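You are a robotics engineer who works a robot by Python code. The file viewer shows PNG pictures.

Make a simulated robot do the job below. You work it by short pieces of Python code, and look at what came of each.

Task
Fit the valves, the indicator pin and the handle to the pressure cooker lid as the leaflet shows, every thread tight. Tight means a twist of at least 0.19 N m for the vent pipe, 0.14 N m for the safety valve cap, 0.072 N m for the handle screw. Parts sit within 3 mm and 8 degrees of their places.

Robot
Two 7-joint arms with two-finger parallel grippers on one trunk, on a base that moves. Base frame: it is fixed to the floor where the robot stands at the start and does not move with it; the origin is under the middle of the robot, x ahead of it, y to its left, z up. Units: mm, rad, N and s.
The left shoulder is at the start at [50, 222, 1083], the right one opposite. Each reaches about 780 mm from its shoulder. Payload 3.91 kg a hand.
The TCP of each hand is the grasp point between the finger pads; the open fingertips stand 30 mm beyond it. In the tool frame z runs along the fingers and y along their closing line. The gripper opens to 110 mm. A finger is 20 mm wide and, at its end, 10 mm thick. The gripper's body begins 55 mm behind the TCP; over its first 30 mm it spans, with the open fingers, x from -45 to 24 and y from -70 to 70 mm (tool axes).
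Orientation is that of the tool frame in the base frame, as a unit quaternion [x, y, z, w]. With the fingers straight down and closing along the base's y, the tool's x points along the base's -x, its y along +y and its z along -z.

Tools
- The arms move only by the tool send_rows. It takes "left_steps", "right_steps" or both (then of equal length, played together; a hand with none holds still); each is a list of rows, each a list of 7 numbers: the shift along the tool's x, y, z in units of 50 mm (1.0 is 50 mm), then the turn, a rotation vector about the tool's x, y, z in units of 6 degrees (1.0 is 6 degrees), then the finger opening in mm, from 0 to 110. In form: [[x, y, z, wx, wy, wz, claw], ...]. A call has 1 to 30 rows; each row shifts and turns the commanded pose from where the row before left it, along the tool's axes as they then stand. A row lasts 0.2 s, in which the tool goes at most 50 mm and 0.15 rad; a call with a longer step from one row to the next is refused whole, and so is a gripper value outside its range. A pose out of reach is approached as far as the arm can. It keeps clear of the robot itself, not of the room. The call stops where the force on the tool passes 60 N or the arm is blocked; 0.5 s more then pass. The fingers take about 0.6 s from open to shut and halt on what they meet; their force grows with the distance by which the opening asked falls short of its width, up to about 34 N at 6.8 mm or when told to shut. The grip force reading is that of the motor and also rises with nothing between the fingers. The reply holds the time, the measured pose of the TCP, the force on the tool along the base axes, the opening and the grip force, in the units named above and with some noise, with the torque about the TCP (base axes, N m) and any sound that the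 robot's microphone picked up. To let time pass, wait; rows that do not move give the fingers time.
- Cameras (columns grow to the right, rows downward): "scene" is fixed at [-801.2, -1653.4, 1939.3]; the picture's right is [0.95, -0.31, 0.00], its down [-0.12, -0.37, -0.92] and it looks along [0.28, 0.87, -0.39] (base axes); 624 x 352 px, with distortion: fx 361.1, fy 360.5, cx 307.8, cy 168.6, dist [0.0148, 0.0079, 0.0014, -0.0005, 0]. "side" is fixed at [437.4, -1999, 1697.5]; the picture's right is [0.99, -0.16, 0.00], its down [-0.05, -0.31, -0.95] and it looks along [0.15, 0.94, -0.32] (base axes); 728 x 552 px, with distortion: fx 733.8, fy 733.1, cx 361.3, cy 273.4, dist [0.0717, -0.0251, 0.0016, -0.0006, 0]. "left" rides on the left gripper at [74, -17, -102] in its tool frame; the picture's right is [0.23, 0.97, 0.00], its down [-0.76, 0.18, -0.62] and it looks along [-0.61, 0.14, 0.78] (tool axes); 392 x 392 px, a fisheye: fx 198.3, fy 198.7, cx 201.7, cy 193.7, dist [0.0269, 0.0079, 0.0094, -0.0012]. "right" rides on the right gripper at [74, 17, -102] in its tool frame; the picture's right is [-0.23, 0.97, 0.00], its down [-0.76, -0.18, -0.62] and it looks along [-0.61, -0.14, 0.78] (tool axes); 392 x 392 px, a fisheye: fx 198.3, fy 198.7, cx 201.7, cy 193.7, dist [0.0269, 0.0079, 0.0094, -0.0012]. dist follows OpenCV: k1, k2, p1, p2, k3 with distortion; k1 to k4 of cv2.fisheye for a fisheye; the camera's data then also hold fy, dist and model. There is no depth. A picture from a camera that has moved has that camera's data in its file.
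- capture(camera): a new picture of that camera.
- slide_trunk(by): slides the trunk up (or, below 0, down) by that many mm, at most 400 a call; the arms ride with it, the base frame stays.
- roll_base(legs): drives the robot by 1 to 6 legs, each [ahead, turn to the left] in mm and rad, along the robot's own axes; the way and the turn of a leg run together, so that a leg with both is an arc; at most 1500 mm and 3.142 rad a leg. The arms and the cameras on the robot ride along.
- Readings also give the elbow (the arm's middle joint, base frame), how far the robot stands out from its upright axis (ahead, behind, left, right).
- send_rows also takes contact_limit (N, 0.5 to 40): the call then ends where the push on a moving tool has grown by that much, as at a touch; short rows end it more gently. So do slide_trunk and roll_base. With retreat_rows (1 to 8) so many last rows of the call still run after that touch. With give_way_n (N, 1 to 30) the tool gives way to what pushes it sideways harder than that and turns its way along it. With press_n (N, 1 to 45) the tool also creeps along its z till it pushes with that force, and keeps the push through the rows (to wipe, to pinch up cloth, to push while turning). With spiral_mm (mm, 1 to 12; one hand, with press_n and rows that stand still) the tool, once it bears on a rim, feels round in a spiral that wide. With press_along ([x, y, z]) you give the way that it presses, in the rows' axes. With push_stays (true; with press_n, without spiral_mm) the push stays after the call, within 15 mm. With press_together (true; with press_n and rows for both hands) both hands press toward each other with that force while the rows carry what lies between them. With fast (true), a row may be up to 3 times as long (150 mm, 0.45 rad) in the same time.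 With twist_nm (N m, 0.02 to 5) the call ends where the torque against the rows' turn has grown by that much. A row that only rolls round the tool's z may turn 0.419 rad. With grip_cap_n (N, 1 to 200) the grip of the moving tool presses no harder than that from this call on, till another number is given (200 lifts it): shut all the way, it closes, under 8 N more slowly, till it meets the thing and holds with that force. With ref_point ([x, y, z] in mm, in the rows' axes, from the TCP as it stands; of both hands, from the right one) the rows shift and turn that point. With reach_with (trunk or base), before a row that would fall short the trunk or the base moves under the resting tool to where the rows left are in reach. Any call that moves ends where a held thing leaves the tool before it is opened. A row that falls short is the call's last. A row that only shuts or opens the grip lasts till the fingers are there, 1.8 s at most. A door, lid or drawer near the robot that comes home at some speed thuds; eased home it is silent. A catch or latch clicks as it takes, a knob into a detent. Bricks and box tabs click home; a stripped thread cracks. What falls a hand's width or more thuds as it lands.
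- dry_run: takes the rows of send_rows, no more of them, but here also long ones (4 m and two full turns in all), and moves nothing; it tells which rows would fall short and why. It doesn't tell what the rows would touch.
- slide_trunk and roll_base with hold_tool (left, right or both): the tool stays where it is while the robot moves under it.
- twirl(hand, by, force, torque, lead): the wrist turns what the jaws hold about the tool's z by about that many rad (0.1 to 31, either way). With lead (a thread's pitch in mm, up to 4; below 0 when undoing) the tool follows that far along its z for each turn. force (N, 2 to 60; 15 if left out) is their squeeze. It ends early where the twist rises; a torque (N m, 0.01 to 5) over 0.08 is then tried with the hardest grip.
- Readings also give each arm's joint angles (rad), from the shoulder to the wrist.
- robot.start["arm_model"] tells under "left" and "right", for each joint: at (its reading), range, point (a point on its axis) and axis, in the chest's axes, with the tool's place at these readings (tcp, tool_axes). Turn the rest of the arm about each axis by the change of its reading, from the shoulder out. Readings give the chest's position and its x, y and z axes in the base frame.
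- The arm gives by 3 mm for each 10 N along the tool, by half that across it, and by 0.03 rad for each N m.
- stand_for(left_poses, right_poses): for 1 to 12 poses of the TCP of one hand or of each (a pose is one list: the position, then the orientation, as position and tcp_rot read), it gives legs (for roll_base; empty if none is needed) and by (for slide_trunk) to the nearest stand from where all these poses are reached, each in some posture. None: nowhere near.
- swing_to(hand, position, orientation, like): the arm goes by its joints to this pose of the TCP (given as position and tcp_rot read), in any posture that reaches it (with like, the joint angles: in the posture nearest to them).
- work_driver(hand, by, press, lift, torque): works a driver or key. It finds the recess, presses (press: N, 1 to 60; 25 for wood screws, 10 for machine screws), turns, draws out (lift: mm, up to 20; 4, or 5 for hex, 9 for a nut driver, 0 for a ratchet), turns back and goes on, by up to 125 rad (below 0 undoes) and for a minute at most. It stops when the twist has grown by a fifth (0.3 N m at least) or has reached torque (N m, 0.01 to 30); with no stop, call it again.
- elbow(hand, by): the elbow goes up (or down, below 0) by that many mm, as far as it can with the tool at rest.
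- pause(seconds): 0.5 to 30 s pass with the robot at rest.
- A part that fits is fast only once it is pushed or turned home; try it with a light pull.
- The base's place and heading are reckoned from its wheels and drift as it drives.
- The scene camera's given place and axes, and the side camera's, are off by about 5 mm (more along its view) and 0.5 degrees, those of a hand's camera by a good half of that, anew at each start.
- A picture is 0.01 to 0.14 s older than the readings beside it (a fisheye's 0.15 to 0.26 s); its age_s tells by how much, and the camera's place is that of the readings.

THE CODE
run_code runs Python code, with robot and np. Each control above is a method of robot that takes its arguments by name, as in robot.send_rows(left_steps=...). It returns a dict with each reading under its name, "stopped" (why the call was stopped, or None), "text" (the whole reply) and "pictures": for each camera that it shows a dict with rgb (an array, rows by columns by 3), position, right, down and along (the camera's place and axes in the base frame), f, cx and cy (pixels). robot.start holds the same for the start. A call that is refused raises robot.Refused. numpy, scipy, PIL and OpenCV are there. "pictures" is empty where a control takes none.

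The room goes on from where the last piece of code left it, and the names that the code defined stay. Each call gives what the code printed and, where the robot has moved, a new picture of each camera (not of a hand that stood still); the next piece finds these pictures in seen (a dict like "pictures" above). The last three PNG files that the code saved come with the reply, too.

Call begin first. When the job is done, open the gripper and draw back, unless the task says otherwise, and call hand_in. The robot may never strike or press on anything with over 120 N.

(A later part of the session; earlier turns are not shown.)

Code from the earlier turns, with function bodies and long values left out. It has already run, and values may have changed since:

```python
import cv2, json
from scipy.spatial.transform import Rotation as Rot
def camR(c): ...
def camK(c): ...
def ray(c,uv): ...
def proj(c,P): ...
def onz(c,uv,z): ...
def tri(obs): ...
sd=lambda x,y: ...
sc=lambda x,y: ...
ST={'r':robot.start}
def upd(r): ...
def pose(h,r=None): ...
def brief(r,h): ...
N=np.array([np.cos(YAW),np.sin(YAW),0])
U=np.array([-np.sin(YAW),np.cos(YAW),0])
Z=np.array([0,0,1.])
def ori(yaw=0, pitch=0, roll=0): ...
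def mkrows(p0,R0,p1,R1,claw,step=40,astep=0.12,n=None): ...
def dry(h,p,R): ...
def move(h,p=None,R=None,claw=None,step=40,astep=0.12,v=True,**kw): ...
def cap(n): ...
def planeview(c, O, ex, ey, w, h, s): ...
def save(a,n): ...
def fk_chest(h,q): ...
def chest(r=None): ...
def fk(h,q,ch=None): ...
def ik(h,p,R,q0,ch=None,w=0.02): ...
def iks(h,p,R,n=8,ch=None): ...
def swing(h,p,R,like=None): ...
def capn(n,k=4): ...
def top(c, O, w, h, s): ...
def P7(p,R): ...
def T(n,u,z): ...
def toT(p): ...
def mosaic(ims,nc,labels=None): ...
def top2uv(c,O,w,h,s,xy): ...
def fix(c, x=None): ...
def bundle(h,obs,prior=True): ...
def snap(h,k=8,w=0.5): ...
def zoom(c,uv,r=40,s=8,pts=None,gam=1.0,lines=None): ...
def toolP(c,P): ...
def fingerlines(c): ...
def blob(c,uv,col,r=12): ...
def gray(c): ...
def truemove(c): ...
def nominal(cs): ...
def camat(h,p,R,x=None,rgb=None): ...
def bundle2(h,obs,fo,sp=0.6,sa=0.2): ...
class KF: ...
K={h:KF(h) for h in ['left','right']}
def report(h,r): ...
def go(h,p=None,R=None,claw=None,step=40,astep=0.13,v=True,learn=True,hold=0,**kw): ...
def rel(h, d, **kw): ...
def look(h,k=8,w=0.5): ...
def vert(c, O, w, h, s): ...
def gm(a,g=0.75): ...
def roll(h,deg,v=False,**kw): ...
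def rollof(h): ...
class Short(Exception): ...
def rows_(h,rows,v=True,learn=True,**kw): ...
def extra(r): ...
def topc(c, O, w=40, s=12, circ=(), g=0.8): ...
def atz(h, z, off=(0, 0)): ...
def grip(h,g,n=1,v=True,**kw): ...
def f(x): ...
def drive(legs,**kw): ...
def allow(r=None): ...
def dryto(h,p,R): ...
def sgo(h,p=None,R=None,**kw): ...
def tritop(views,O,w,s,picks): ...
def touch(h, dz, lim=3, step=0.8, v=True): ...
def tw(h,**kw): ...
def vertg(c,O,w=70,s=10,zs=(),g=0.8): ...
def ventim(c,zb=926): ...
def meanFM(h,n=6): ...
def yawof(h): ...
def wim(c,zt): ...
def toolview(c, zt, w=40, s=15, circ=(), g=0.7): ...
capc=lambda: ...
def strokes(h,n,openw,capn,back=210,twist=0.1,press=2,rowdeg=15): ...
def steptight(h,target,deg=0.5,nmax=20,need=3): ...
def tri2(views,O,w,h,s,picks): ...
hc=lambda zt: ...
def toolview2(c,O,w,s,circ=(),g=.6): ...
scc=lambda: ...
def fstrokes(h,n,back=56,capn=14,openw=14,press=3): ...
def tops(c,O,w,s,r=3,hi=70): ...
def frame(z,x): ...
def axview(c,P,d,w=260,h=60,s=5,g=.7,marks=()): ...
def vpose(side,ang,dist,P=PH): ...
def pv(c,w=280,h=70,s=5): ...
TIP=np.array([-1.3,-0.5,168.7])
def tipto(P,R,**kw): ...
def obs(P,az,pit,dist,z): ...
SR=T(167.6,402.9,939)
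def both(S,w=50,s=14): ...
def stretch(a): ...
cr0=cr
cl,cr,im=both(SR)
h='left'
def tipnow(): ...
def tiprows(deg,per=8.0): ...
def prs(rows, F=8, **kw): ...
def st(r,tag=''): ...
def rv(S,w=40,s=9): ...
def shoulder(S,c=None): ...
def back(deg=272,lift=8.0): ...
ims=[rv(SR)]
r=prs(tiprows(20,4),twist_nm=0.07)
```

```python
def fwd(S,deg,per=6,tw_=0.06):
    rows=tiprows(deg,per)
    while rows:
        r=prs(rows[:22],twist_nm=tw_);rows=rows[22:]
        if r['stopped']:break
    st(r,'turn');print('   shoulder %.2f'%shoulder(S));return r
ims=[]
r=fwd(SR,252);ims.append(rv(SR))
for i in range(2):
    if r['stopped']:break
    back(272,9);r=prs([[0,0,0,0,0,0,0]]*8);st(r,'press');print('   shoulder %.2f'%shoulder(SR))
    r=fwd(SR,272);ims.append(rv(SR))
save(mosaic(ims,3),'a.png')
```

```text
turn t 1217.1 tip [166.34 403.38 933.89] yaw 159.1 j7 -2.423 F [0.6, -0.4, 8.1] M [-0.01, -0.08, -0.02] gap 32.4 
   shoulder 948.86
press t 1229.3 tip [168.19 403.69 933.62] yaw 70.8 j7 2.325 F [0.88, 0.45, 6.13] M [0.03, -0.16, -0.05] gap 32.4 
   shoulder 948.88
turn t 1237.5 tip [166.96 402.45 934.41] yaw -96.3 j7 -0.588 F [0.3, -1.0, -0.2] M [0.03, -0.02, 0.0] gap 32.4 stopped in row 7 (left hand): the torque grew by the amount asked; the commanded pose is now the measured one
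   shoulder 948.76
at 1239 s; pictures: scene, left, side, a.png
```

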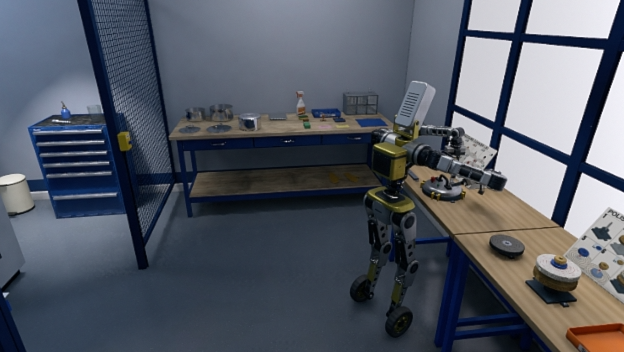

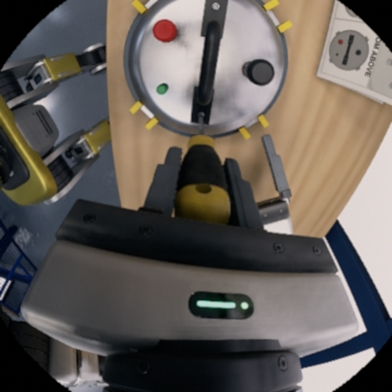

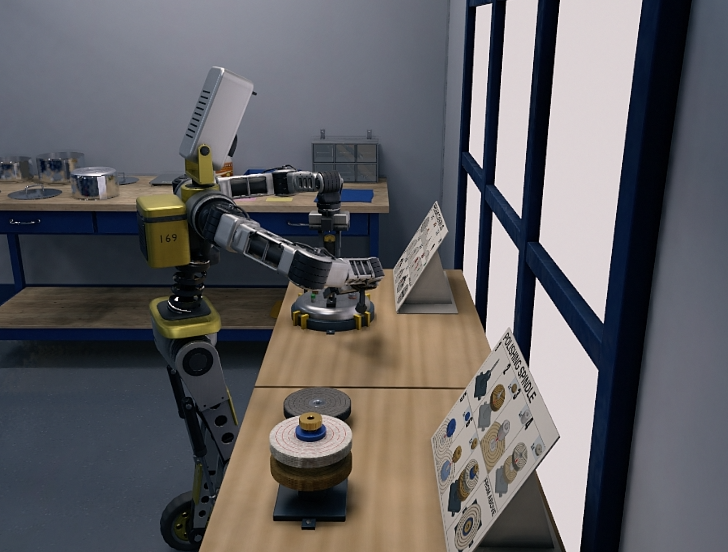

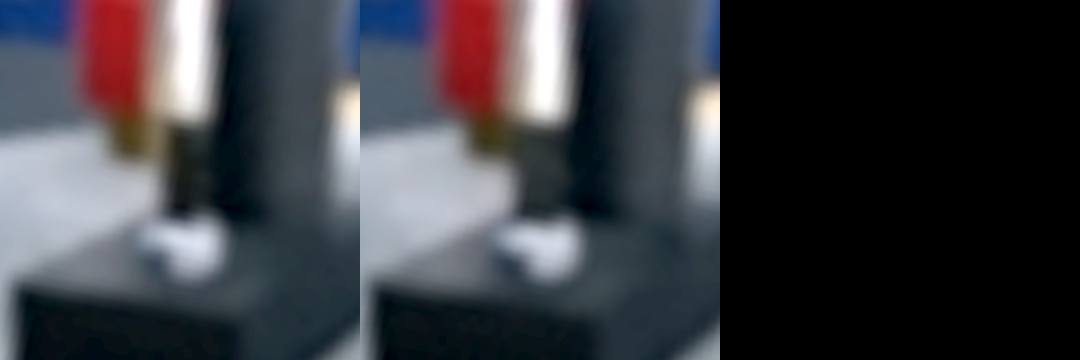

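```python
r=prs([[0,0,0,0,0,0,0]]*8);st(r,'press')
for i in range(8):
    r=rows_(h,tiprows(2.0),v=False,learn=False);st(r,i)
    if r[h+'_moment'][2]>0.1:break
print('   shoulder %.2f'%shoulder(SR))
save(rv(SR,30,24),'a.png')
```

```text
press t 1240.3 tip [166.79 402.62 934.41] yaw -96.3 j7 -0.586 F [0.0, 0.4, 6.74] M [0.04, -0.01, 0.0] gap 32.4 
0 t 1240.9 tip [166.86 402.21 934.41] yaw -98.1 j7 -0.623 F [-0.4, 0.2, 7.2] M [0.02, 0.01, 0.04] gap 32.4 
1 t 1241.5 tip [167.26 402.29 934.41] yaw -99.9 j7 -0.654 F [0.4, 0.3, 7.7] M [0.03, 0.0, 0.01] gap 32.4 
2 t 1242.0 tip [166.77 402.29 934.41] yaw -102.1 j7 -0.695 F [0.2, -0.2, 8.4] M [0.09, 0.03, 0.05] gap 32.4 
3 t 1242.6 tip [166.93 402.12 934.41] yaw -103.9 j7 -0.724 F [-0.4, 0.4, 8.6] M [0.12, 0.01, 0.04] gap 32.4 
4 t 1243.0 tip [166.98 402.67 934.41] yaw -105.8 j7 -0.756 F [-0.1, 0.7, 7.3] M [0.07, 0.02, 0.09] gap 32.4 
5 t 1243.4 tip [167.22 403.46 933.8 ] yaw -107.7 j7 -0.796 F [-0.7, 0.8, 7.4] M [0.05, 0.06, 0.09] gap 32.4 
6 t 1243.8 tip [167.59 403.12 933.8 ] yaw -109.8 j7 -0.831 F [-0.4, 0.7, 8.3] M [0.05, 0.05, 0.06] gap 32.4 
7 t 1244.3 tip [167.42 403.45 933.8 ] yaw -111.8 j7 -0.862 F [0.0, 0.5, 8.6] M [0.09, 0.04, 0.06] gap 32.4 
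   shoulder 948.54
at 1245 s; pictures: scene, left, side, a.png
```

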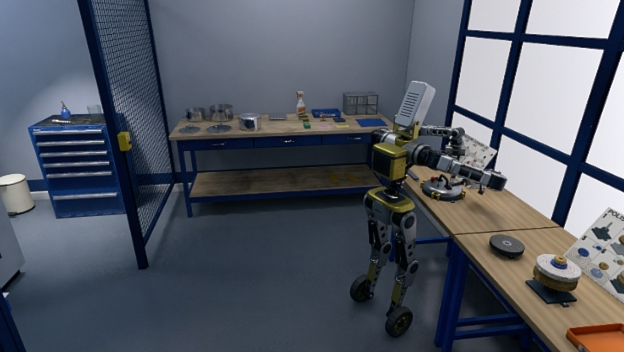

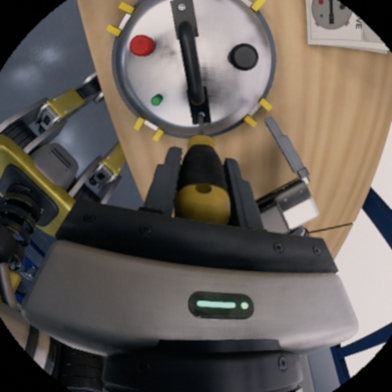

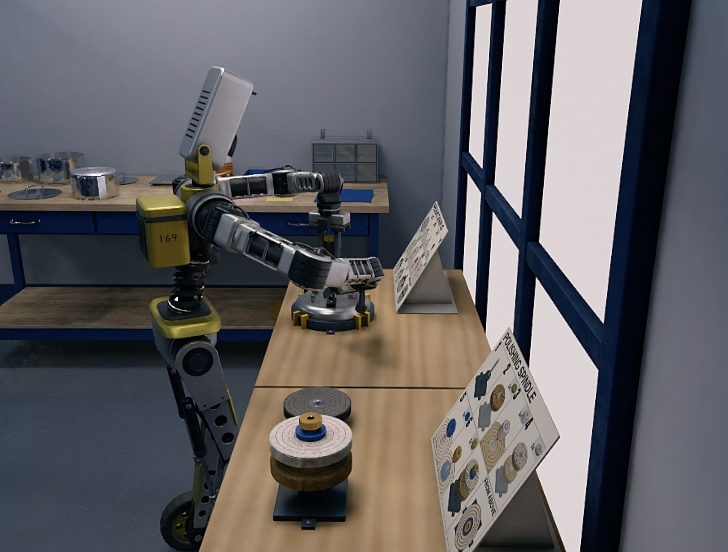

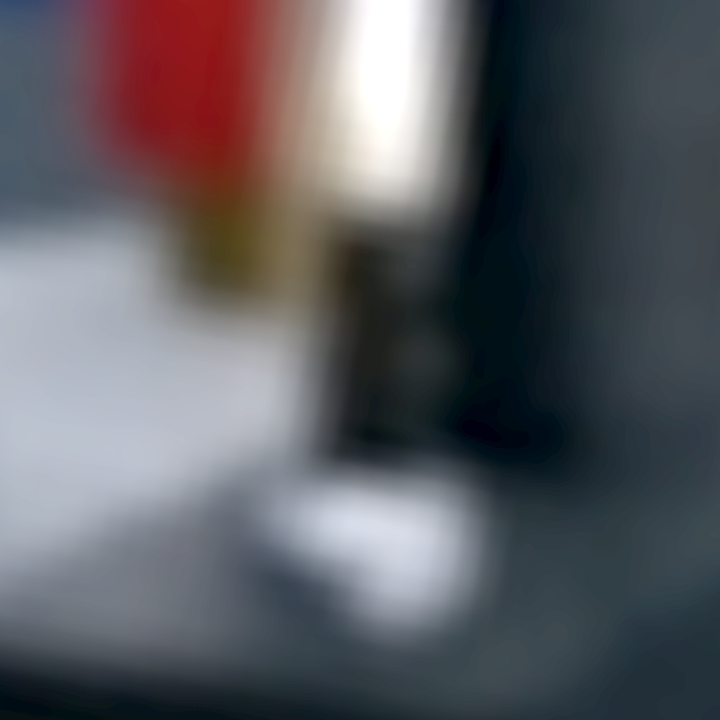

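```python
def finish(target=0.115,deg=2.0,nmax=25):
    L=[]
    for i in range(nmax):
        r=rows_(h,tiprows(deg),v=False,learn=False)
        r2=rows_(h,[[0,0,0,0,0,0,0]],v=False,learn=False)
        m=[r[h+'_moment'][2],r2[h+'_moment'][2]];L.append(np.mean(m))
        print(i,'yaw %.1f'%yawof(h),m,'Fz',r[h+'_force'][2],r2[h+'_force'][2],'z %.1f'%r[h+'_position'][2],'gap',r[h+'_finger_gap'],extra(r),extra(r2))
        if (len(L)>=3 and np.mean(L[-3:])>=target) or L[-1]>target+0.05 or r['stopped']:break
    return L
L=finish(nmax=14)
print('   shoulder %.2f'%shoulder(SR))
save(rv(SR,40,18),'a.png')
```

```text
0 yaw -113.9 [0.08, 0.06] Fz 8.3 8.8 z 1102.0 gap 32.4  
1 yaw -115.9 [0.07, 0.03] Fz 7.7 8.0 z 1102.6 gap 32.4  
2 yaw -117.7 [0.12, 0.07] Fz 8.1 7.6 z 1102.6 gap 32.4  
3 yaw -119.9 [0.09, 0.08] Fz 8.4 9.4 z 1102.6 gap 32.4  
4 yaw -121.9 [0.13, 0.09] Fz 5.2 7.8 z 1102.9 gap 32.4  
5 yaw -123.8 [0.11, 0.11] Fz 7.2 6.7 z 1102.9 gap 32.4  
6 yaw -126.0 [0.07, 0.12] Fz 5.3 7.5 z 1102.9 gap 32.4  
7 yaw -127.7 [0.08, 0.09] Fz 7.3 7.8 z 1103.4 gap 32.4  
8 yaw -130.1 [0.07, 0.01] Fz 9.0 8.1 z 1101.6 gap 32.4  
9 yaw -131.9 [0.17, 0.09] Fz 7.0 8.2 z 1103.1 gap 32.4  
10 yaw -133.9 [0.07, 0.08] Fz 7.2 7.8 z 1102.2 gap 32.4  
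11 yaw -135.7 [0.13, 0.07] Fz 8.3 8.1 z 1102.2 gap 32.4  
12 yaw -137.9 [0.15, 0.17] Fz 8.0 7.0 z 1102.2 gap 32.4  
13 yaw -139.8 [0.14, 0.06] Fz 7.4 8.6 z 1101.8 gap 32.4  
   shoulder 948.45
at 1259 s; pictures: scene, left, side, a.png
```

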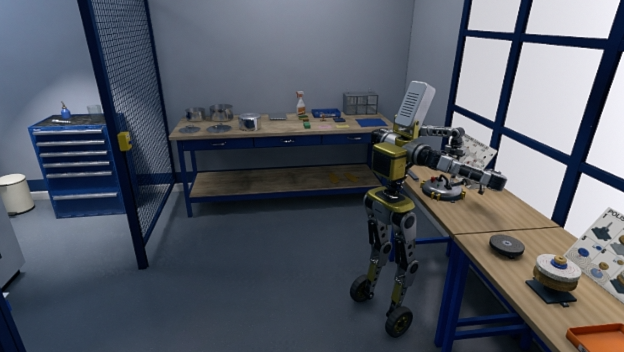

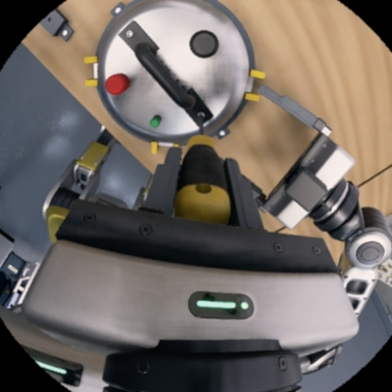

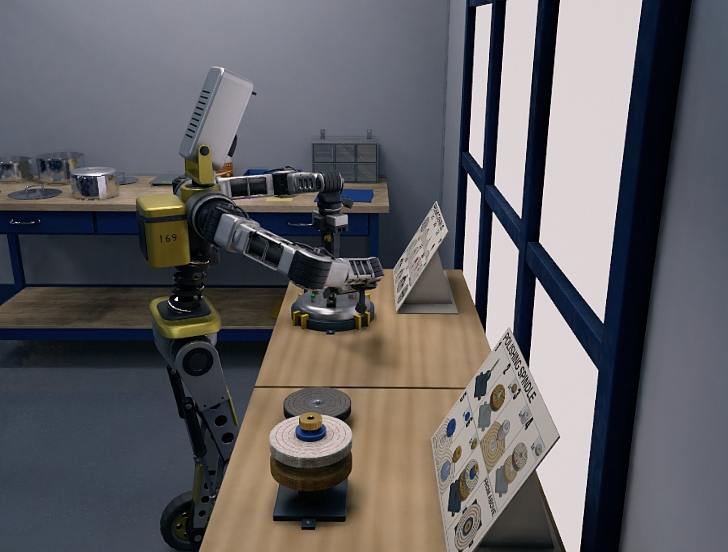

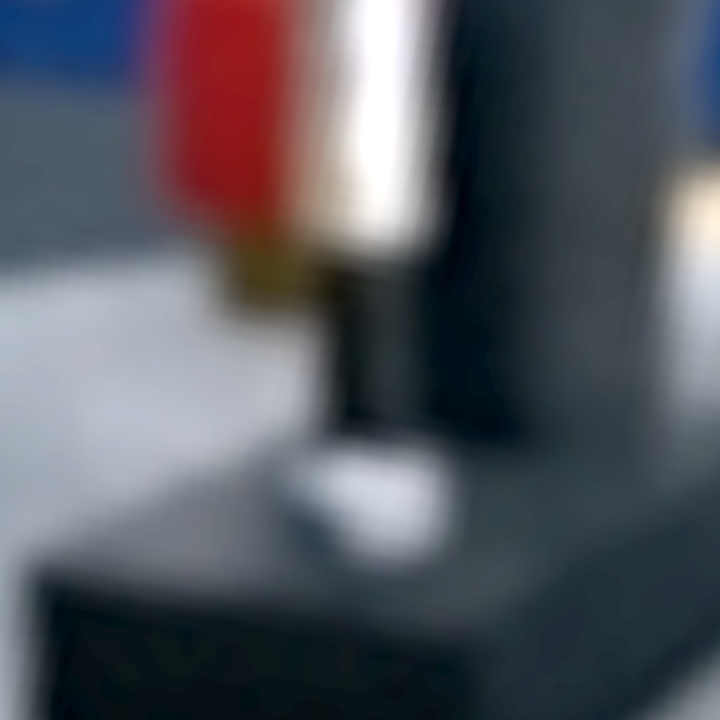

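```python
rel(h,[0,0,12],step=3)
rel(h,[0,0,62],step=15)
print(meanFM(h,6))
c1=look('right',k=12)
p,R=obs(SR,10,68,50,990);print(toT(p+R.apply([74,17,-102])))
print(dryto('right',p,R))
save(mosaic([stretch(vert(cr0,SR-Z*3,40,30,16)),stretch(vert(c1,SR-Z*3,40,30,16))],2),'a.png')
print(toT(tipnow()))
```

```text
l t 1259.6 cmd [ 675.33   27.6  1115.11] read [ 676.5   28.5 1110.3] F [0.3, -0.1, -0.9] M [0.0, 0.04, 0.0] gap 32.4 gf 31.8 
l t 1261.0 cmd [ 675.33   27.6  1177.11] read [ 676.8   28.6 1173.5] F [-0.5, 0.2, 0.3] M [0.03, 0.04, 0.0] gap 32.4 gf 31.8 
(array([-0.12, -0.08, -0.83]), [0.005, 0.0, 0.007])
[197.52 233.22 959.6 ]
True
[ 166.96  402.45 1008.41]
at 1265 s; pictures: scene, left, side, a.png
```

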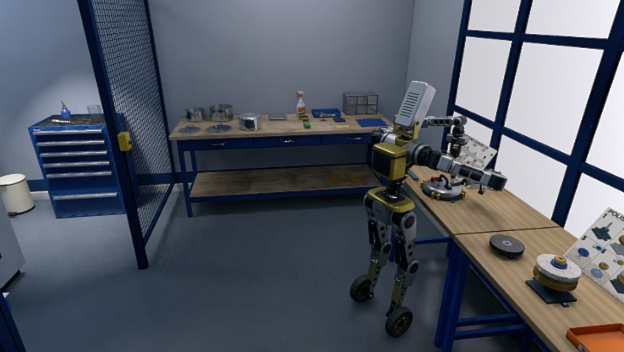

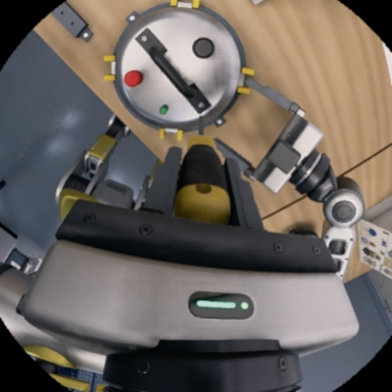

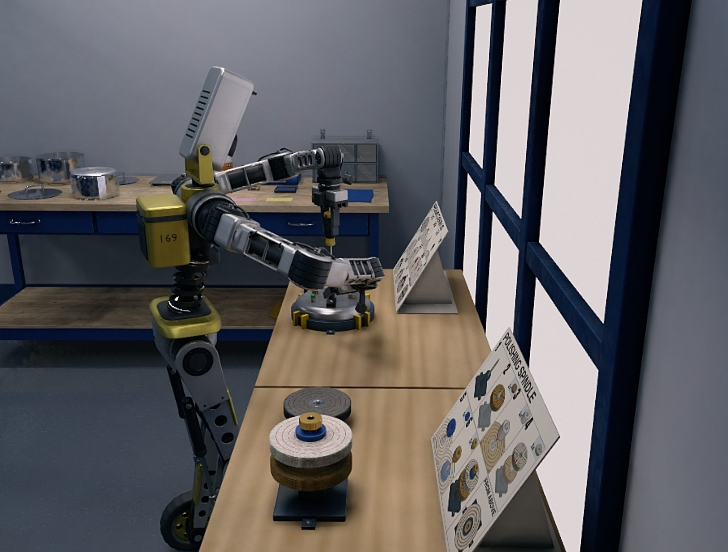

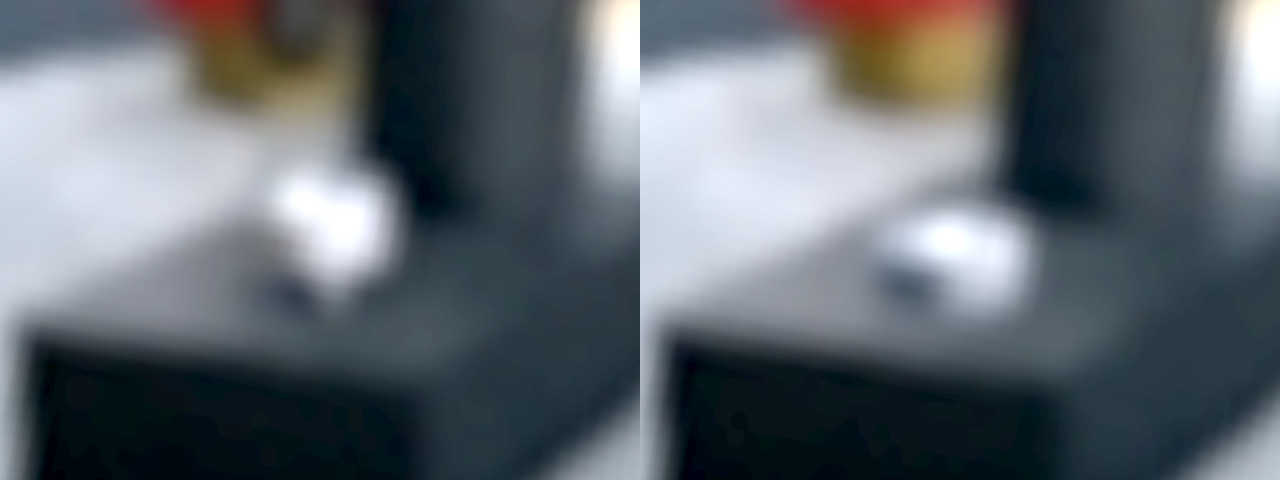

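```python
K[h].reset()
for i in range(3): rows_(h,[[0,0,0,0,0,0,0]],v=False)
SL=T(166,551,938.5)
tipto(T(167,403,1020),ori(-90))
tipto(T(166,551,1020),ori(-90),step=30)
tipto(SL+Z*14,ori(-90),step=8,contact_limit=4)
def lv(S):
    cl=look('left',k=12);tp=tipnow()
    im=topc(cl,S,w=36,s=18,circ=[(S,4.5),(tp,1.5)],g=1.0)
    raw=top(cl,S,36,36,18);m=(im!=gm(raw,1.0)).any(2);o=stretch(raw);o[m]=im[m];return o
i1=lv(SL)
tipto(SL+Z*14,ori(0),contact_limit=None) if False else tipto(SL+Z*14,ori(0))
i2=lv(SL)
cr=look('right',k=12)
save(mosaic([i1,i2],2),'a.png');save(stretch(vert(cr,SL+Z*10,70,70,10)),'b.png')
```

```text
l t 1267.3 cmd [ 675.8    29.09 1188.17] read [ 674.4   29.4 1187.6] F [0.1, 0.0, -1.4] M [0.01, 0.0, -0.02] gap 32.4 gf 32.3 
l t 1268.7 cmd [ 702.41  174.66 1188.41] read [ 701.9  174.8 1188.1] F [1.1, -0.3, -0.5] M [-0.02, 0.01, 0.0] gap 32.4 gf 32.0 
l t 1271.8 cmd [ 702.09  174.48 1121.01] read [ 701.1  174.3 1120.7] F [0.3, 0.4, -1.2] M [0.02, -0.01, -0.05] gap 32.4 gf 31.7 
l t 1275.2 cmd [ 700.8   173.97 1120.79] read [ 701.   173.7 1119.9] F [0.6, 0.0, -0.4] M [0.02, 0.0, -0.03] gap 32.4 gf 31.6
at 1276 s; pictures: scene, left, side, a.png, b.png
```

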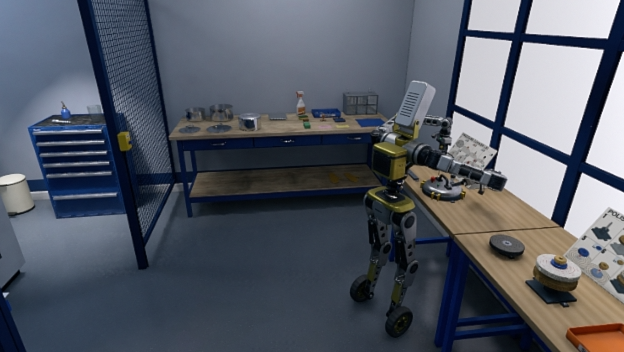

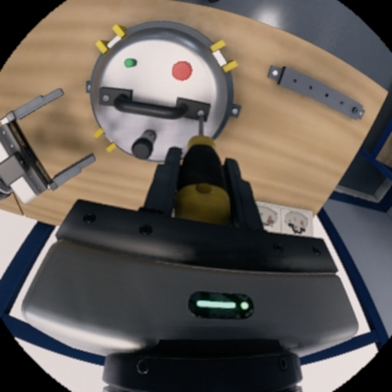

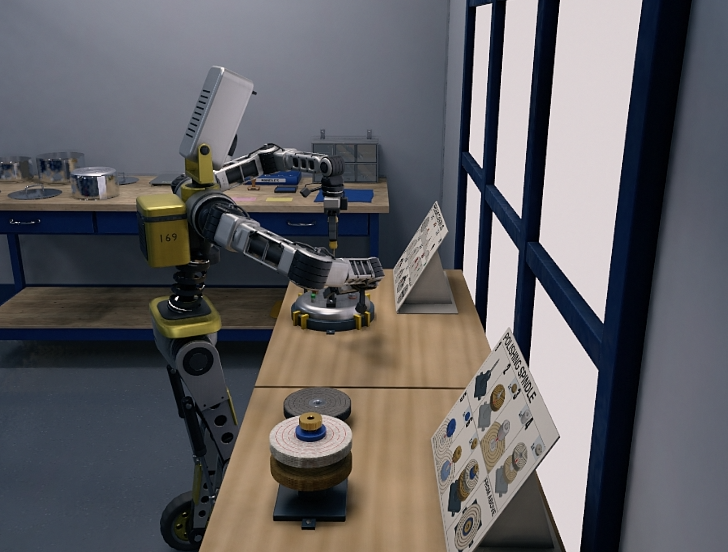

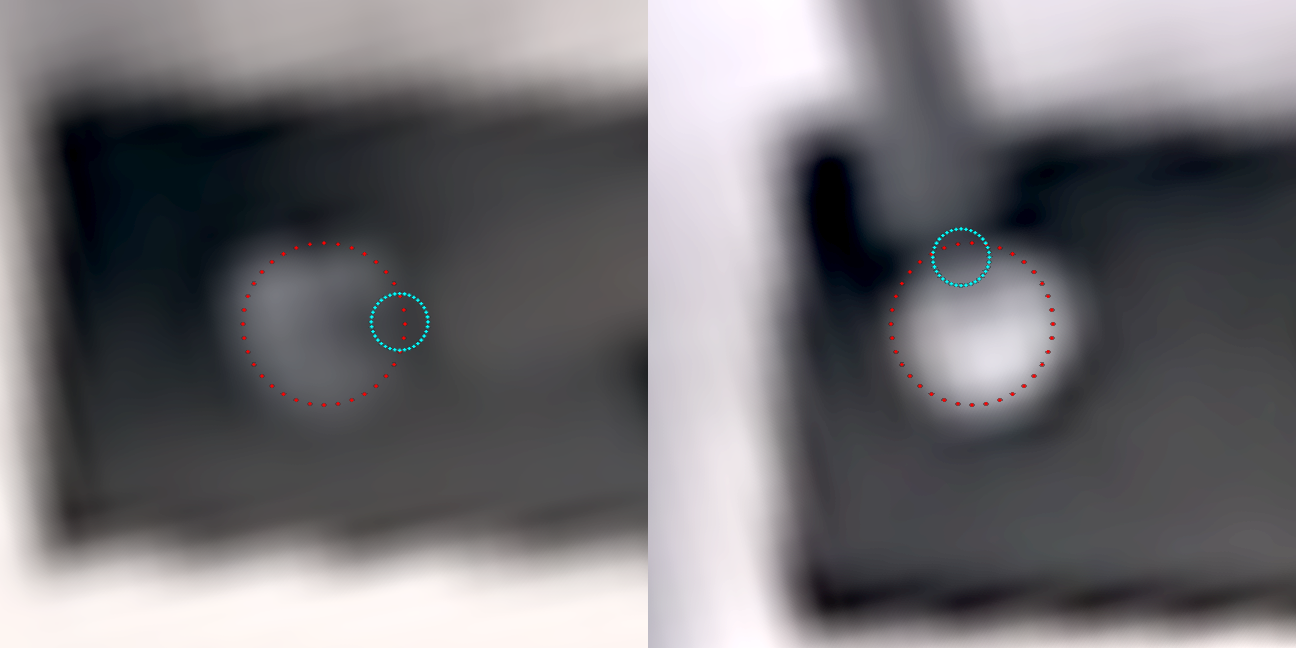

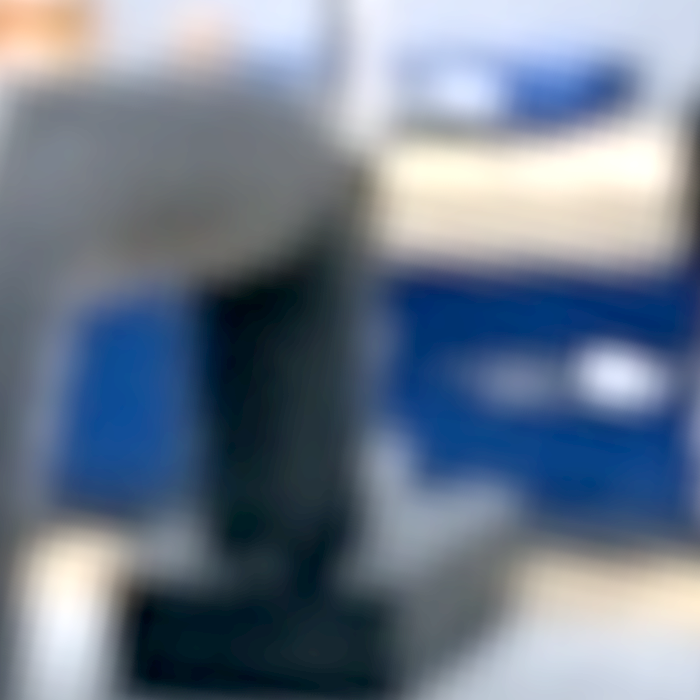

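```python
rel('left',-0.4*N-0.9*U-8*Z,step=3,contact_limit=4)
r=upd(robot.work_driver(hand='left',by=6.5,press=10,lift=4,torque=0.08));K['left'].reset()
print(extra(r));st(r,'wd');print(K['left'].R.apply([0,0,1]))
for i in range(4): rows_(h,[[0,0,0,0,0,0,0]],v=False)
r=prs([[0,0,0,0,0,0,0]]*8);st(r,'press')
save(lv(SL),'a.png')
```

```text
l t 1277.3 cmd [ 700.25  173.16 1112.79] read [ 700.4  172.8 1111.8] F [-0.3, 0.1, -0.9] M [-0.01, 0.0, 0.03] gap 32.4 gf 32.3 
turned: 6.475
wd t 1315.8 tip [165.78 552.14 936.9 ] yaw -18.8 j7 0.501 F [-0.1, -0.4, -1.2] M [-0.01, 0.03, -0.01] gap 32.4 turned: 6.475
[-0.  0. -1.]
press t 1318.8 tip [166.83 549.3  934.7 ] yaw -18.8 j7 0.499 F [-0.57, -0.12, 6.49] M [0.03, 0.1, -0.02] gap 32.4
at 1319 s; pictures: scene, left, side, a.png
```

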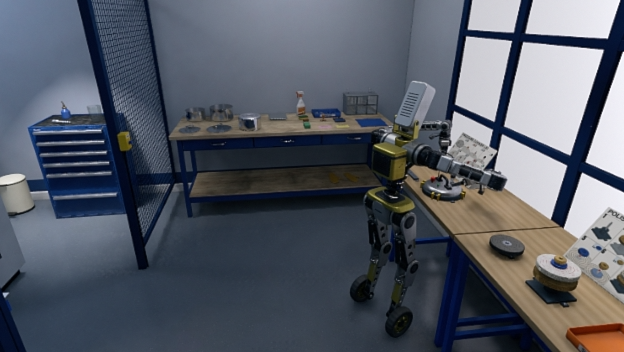

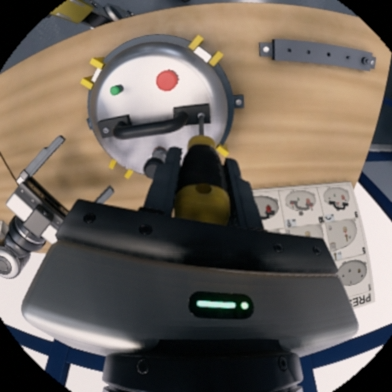

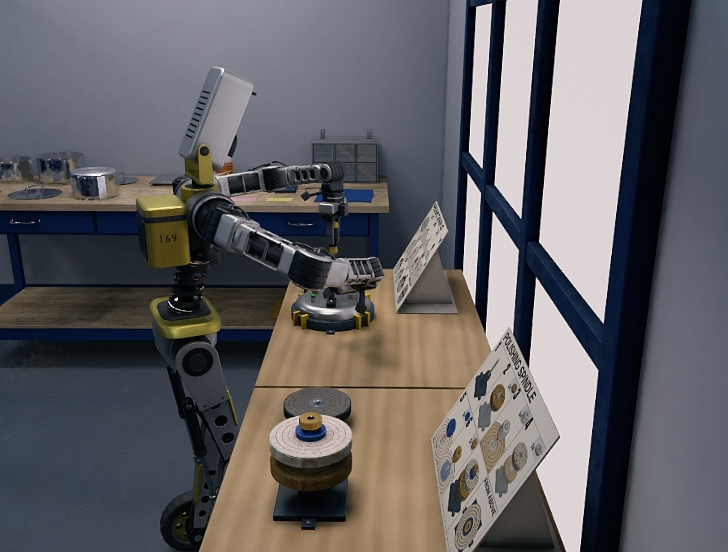

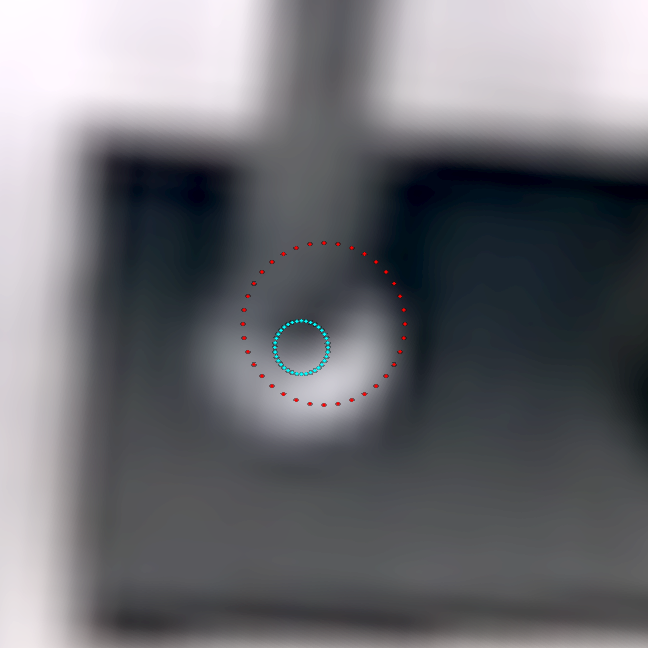

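```python
def fwd(deg,per=6,tw_=0.06):
    rows=tiprows(deg,per)
    while rows:
        r=prs(rows[:15],twist_nm=tw_);rows=rows[15:];st(r,'turn')
        if r['stopped']:break
        if r[h+'_moment'][2]>0.075:r['stopped']='torque';break
    return r
r=fwd(180)
for i in range(3):
    if r['stopped']:break
    back(272,9);r=prs([[0,0,0,0,0,0,0]]*8);st(r,'press')
    if (K[h].p+K[h].R.apply(TIP))[2]>936:print('not in');break
    r=fwd(272)
save(lv(SL),'a.png')
```

```text
turn t 1322.8 tip [165.92 550.93 934.4 ] yaw -108.5 j7 -1.066 F [-1.5, -0.4, 7.8] M [0.12, 0.12, 0.0] gap 32.4 
turn t 1326.2 tip [166.11 552.08 934.2 ] yaw 161.6 j7 -2.634 F [-0.8, 0.8, 6.7] M [0.16, 0.09, 0.01] gap 32.4 
press t 1337.3 tip [167.28 550.83 934.32] yaw 73.1 j7 2.112 F [1.05, 0.8, 5.96] M [0.17, -0.16, -0.03] gap 32.4 
turn t 1340.7 tip [165.88 550.67 933.5 ] yaw -15.0 j7 0.571 F [0.9, 0.5, 7.4] M [0.05, -0.1, 0.02] gap 32.4 
turn t 1344.1 tip [164.81 551.04 934.7 ] yaw -103.7 j7 -0.983 F [0.8, 0.0, 5.6] M [0.13, -0.02, 0.04] gap 32.4 
turn t 1347.7 tip [165.62 551.59 934.41] yaw 167.4 j7 -2.532 F [0.0, 1.5, 9.0] M [0.25, -0.08, 0.01] gap 32.4 
turn t 1348.3 tip [166.38 551.84 932.72] yaw 161.5 j7 -2.641 F [-0.4, 1.7, 6.4] M [0.17, -0.02, -0.01] gap 32.4 
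press t 1359.7 tip [165.59 550.07 934.32] yaw 73.2 j7 2.117 F [1.32, 0.38, 6.19] M [0.08, -0.16, 0.0] gap 32.4 
turn t 1363.2 tip [165.62 550.47 933.61] yaw -15.2 j7 0.569 F [0.9, -0.4, 5.6] M [0.09, -0.17, -0.01] gap 32.4 
turn t 1366.7 tip [165.63 551.42 934.19] yaw -104.0 j7 -0.984 F [0.8, -0.2, 6.0] M [0.07, -0.11, 0.03] gap 32.4 
turn t 1370.3 tip [165.74 551.05 934.54] yaw 167.8 j7 -2.52 F [1.6, 1.6, 8.7] M [0.26, -0.14, 0.0] gap 32.4 
turn t 1371.0 tip [164.6  549.95 933.23] yaw 161.6 j7 -2.623 F [1.1, 0.8, 5.8] M [0.23, -0.19, 0.03] gap 32.4 
press t 1382.1 tip [163.77 551.29 936.81] yaw 73.4 j7 2.107 F [-0.09, 0.64, 7.14] M [0.07, -0.04, 0.0] gap 32.7 
not in
at 1383 s; pictures: scene, left, side, a.png
```

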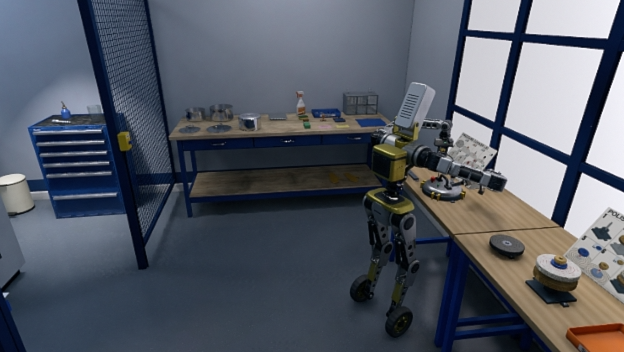

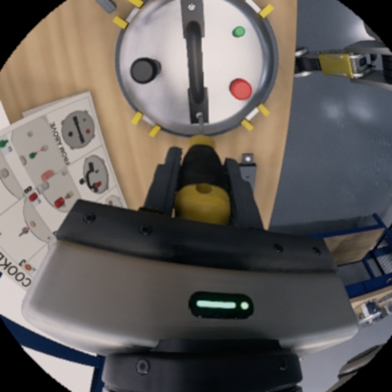

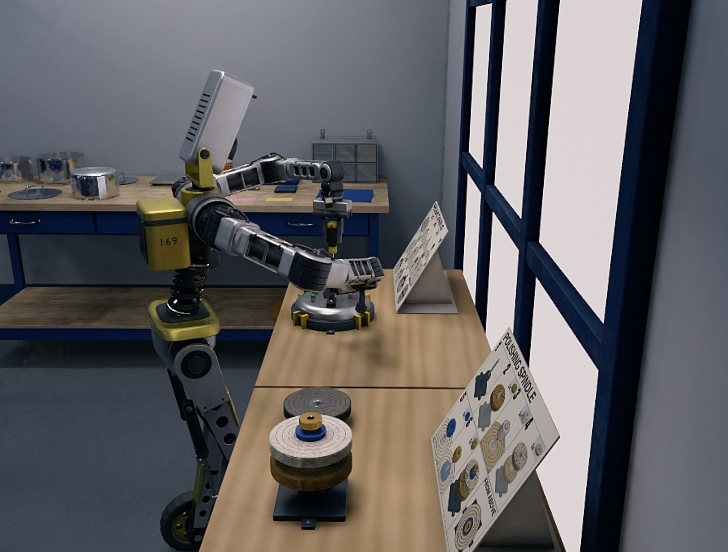

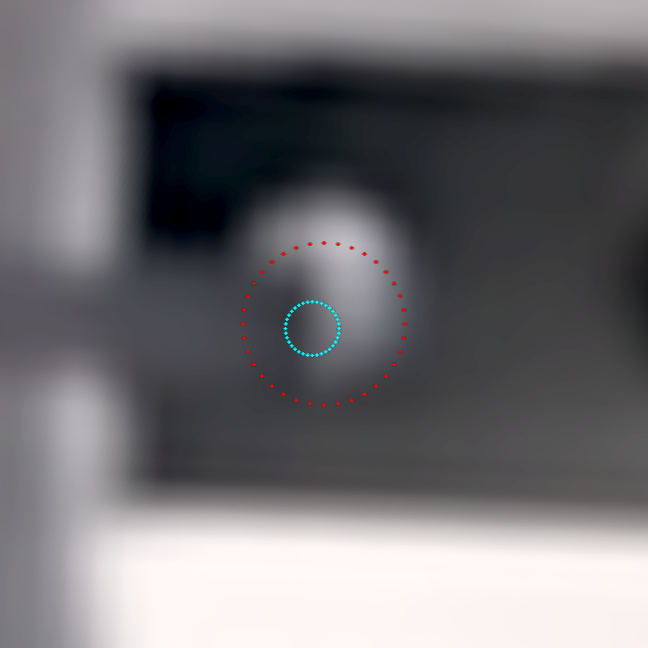

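```python
rel(h,[0,0,6],step=3,v=False)
rel(h,2.0*N-0.3*U,v=False)
save(lv(SL),'a.png')
rel(h,[0,0,-5],step=2,v=False)
r=prs([[0,0,0,0,0,0,0]]*8);st(r,'press')
def side(n=4):
    M=np.mean([rows_(h,[[0,0,0,0,0,0,0]],v=False,learn=False)[h+'_moment'] for i in range(n)],0)
    return np.array([-M[1],M[0],0])/0.169
print(side())
save(lv(SL),'b.png')
```

```text
press t 1387.0 tip [166.93 550.5  934.52] yaw 73.4 j7 2.103 F [0.11, 1.31, 5.79] M [0.27, 0.05, 0.03] gap 32.7 
[-0.47  1.64  0.  ]
at 1389 s; pictures: scene, left, side, a.png, b.png
```

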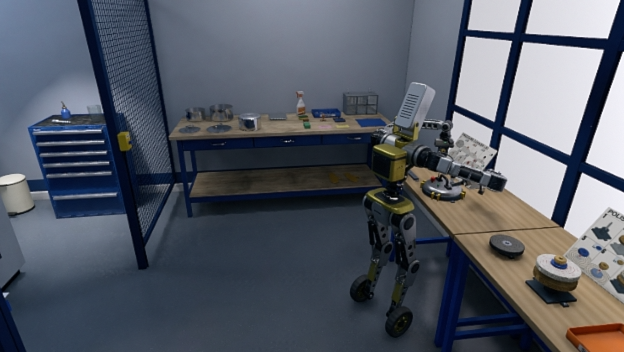

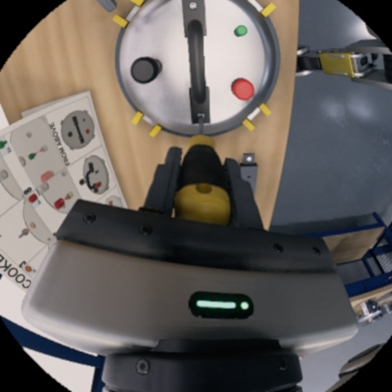

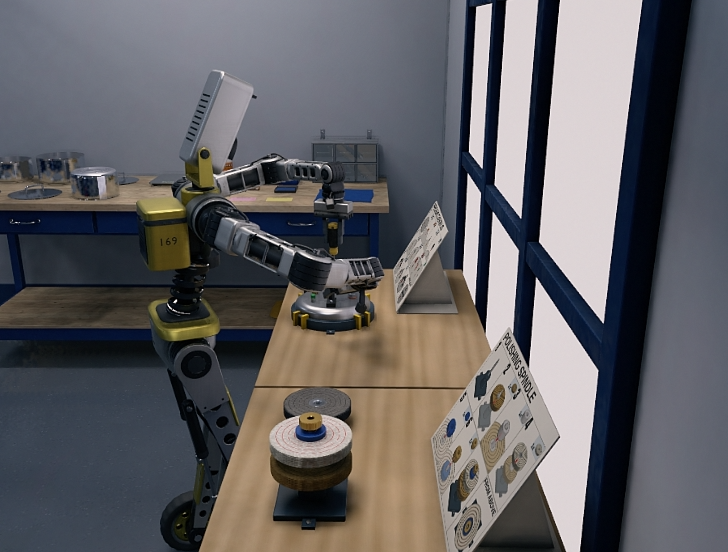

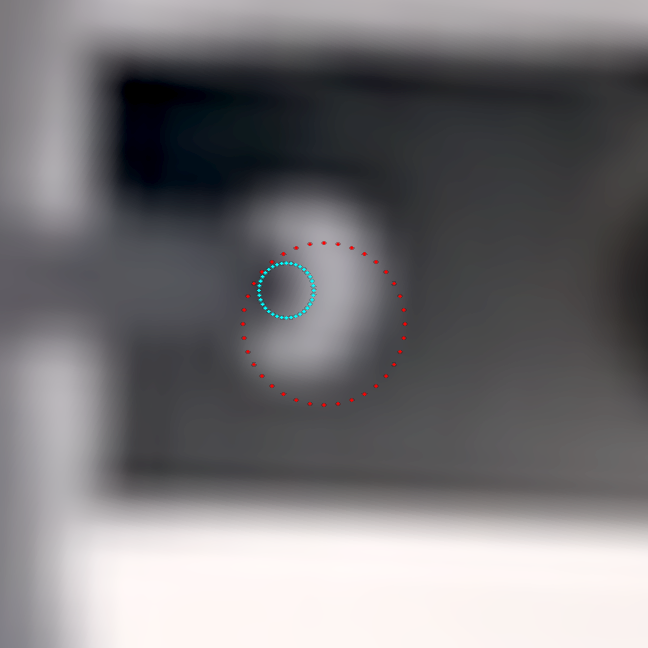

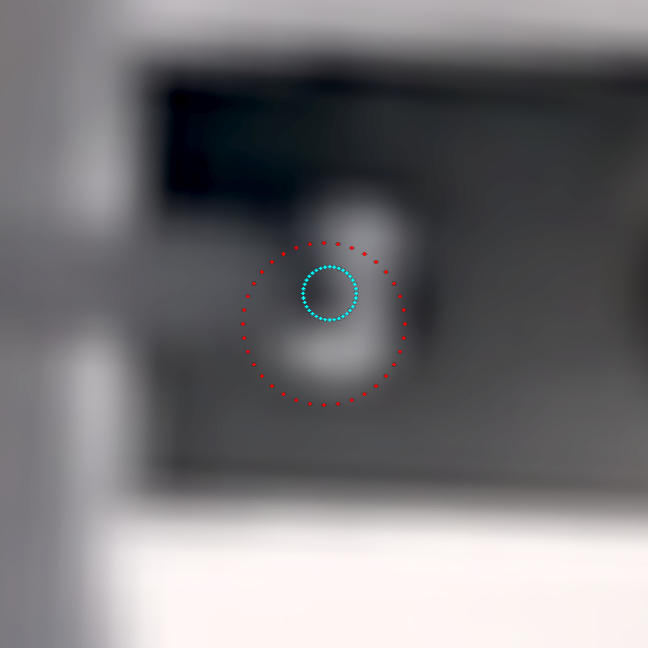

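```python
rel(h,[-0.4,1.5,0],v=False);print(side())
p,R=obs(SL,27,57,185,1005);print(toT(p),toT(p+R.apply([0,50,30])),toT(p+R.apply([0,-50,30])))
sgo('right',K['right'].p+Z*18+N*20,None,step=10)
sgo('right',p,R,step=10,contact_limit=4)
print(ST['r']['right_joint angles'])
cr1=look('right',k=14);save(stretch(vert(cr1,SL+Z*5,60,60,12)),'a.png');print(shoulder(SL,cr1))
```

```text
[0.16 0.38 0.  ]
[ 265.14  393.88 1005.  ] [209.16 393.6  988.66] [298.26 439.   988.66]
r t 1391.4 cmd [ 731.92  -34.58 1007.83] read [ 730.5  -34.1 1008.1] F [0.4, 0.2, -0.8] M [-0.02, 0.0, 0.0] gap 100.2 gf 0.1 
r t 1393.9 cmd [ 771.46    1.2  1004.81] read [ 771.8    1.7 1004.3] F [0.3, 0.7, 0.8] M [0.0, 0.0, 0.0] gap 100.2 gf 0.0 
[1.255, 0.948, -1.506, 1.545, 2.391, -0.984, -1.419]
948.810140626861
at 1394 s; pictures: scene, right, side, a.png
```

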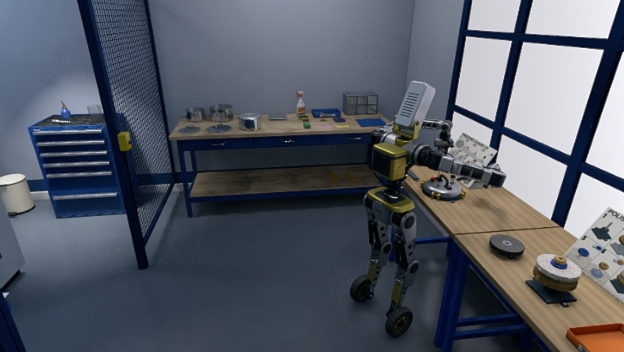

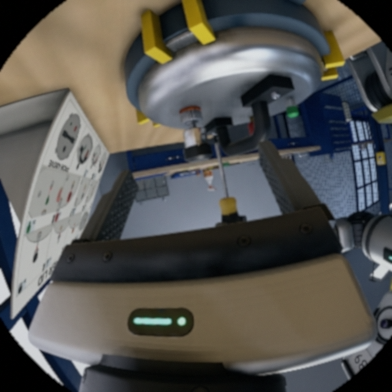

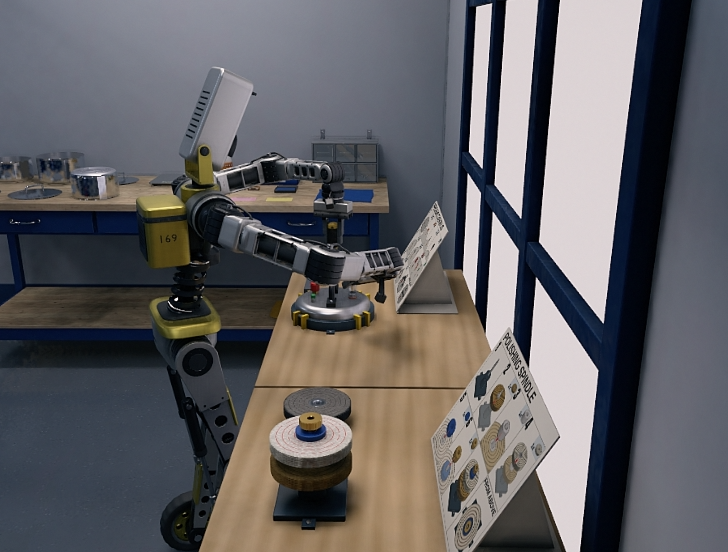

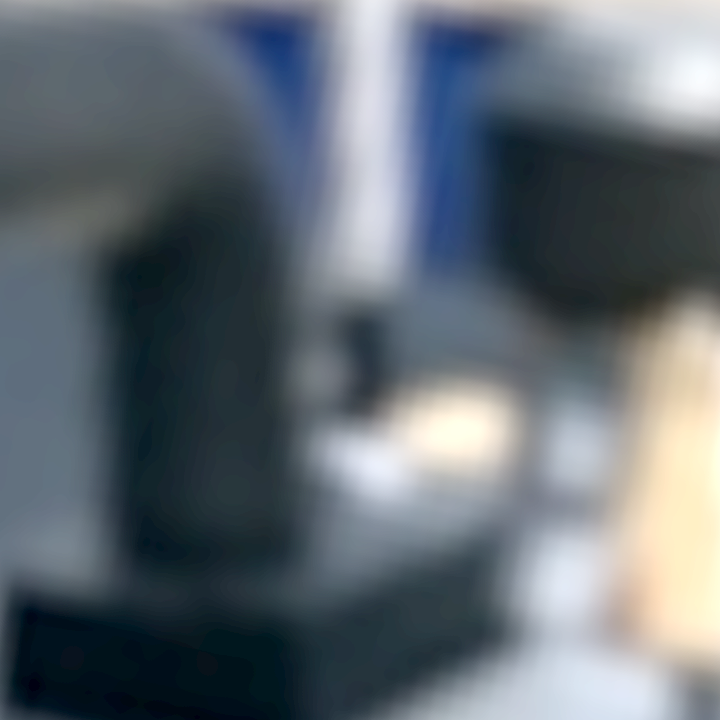

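```python
for i in range(3):
    r=prs(tiprows(90,5),twist_nm=0.06);st(r,'turn');print('   shoulder %.2f'%shoulder(SL))
    if r['stopped'] or r[h+'_moment'][2]>0.06:break
save(rv(SL,50,12),'a.png')
```

```text
turn t 1399.8 tip [166.45 550.96 933.31] yaw 6.0 j7 0.939 F [-0.4, 0.1, 0.1] M [0.04, -0.04, -0.04] gap 32.7 stopped in row 15 (left hand): the torque grew by the amount asked; the commanded pose is now the measured one
   shoulder 948.70
at 1401 s; pictures: scene, left, side, a.png
```

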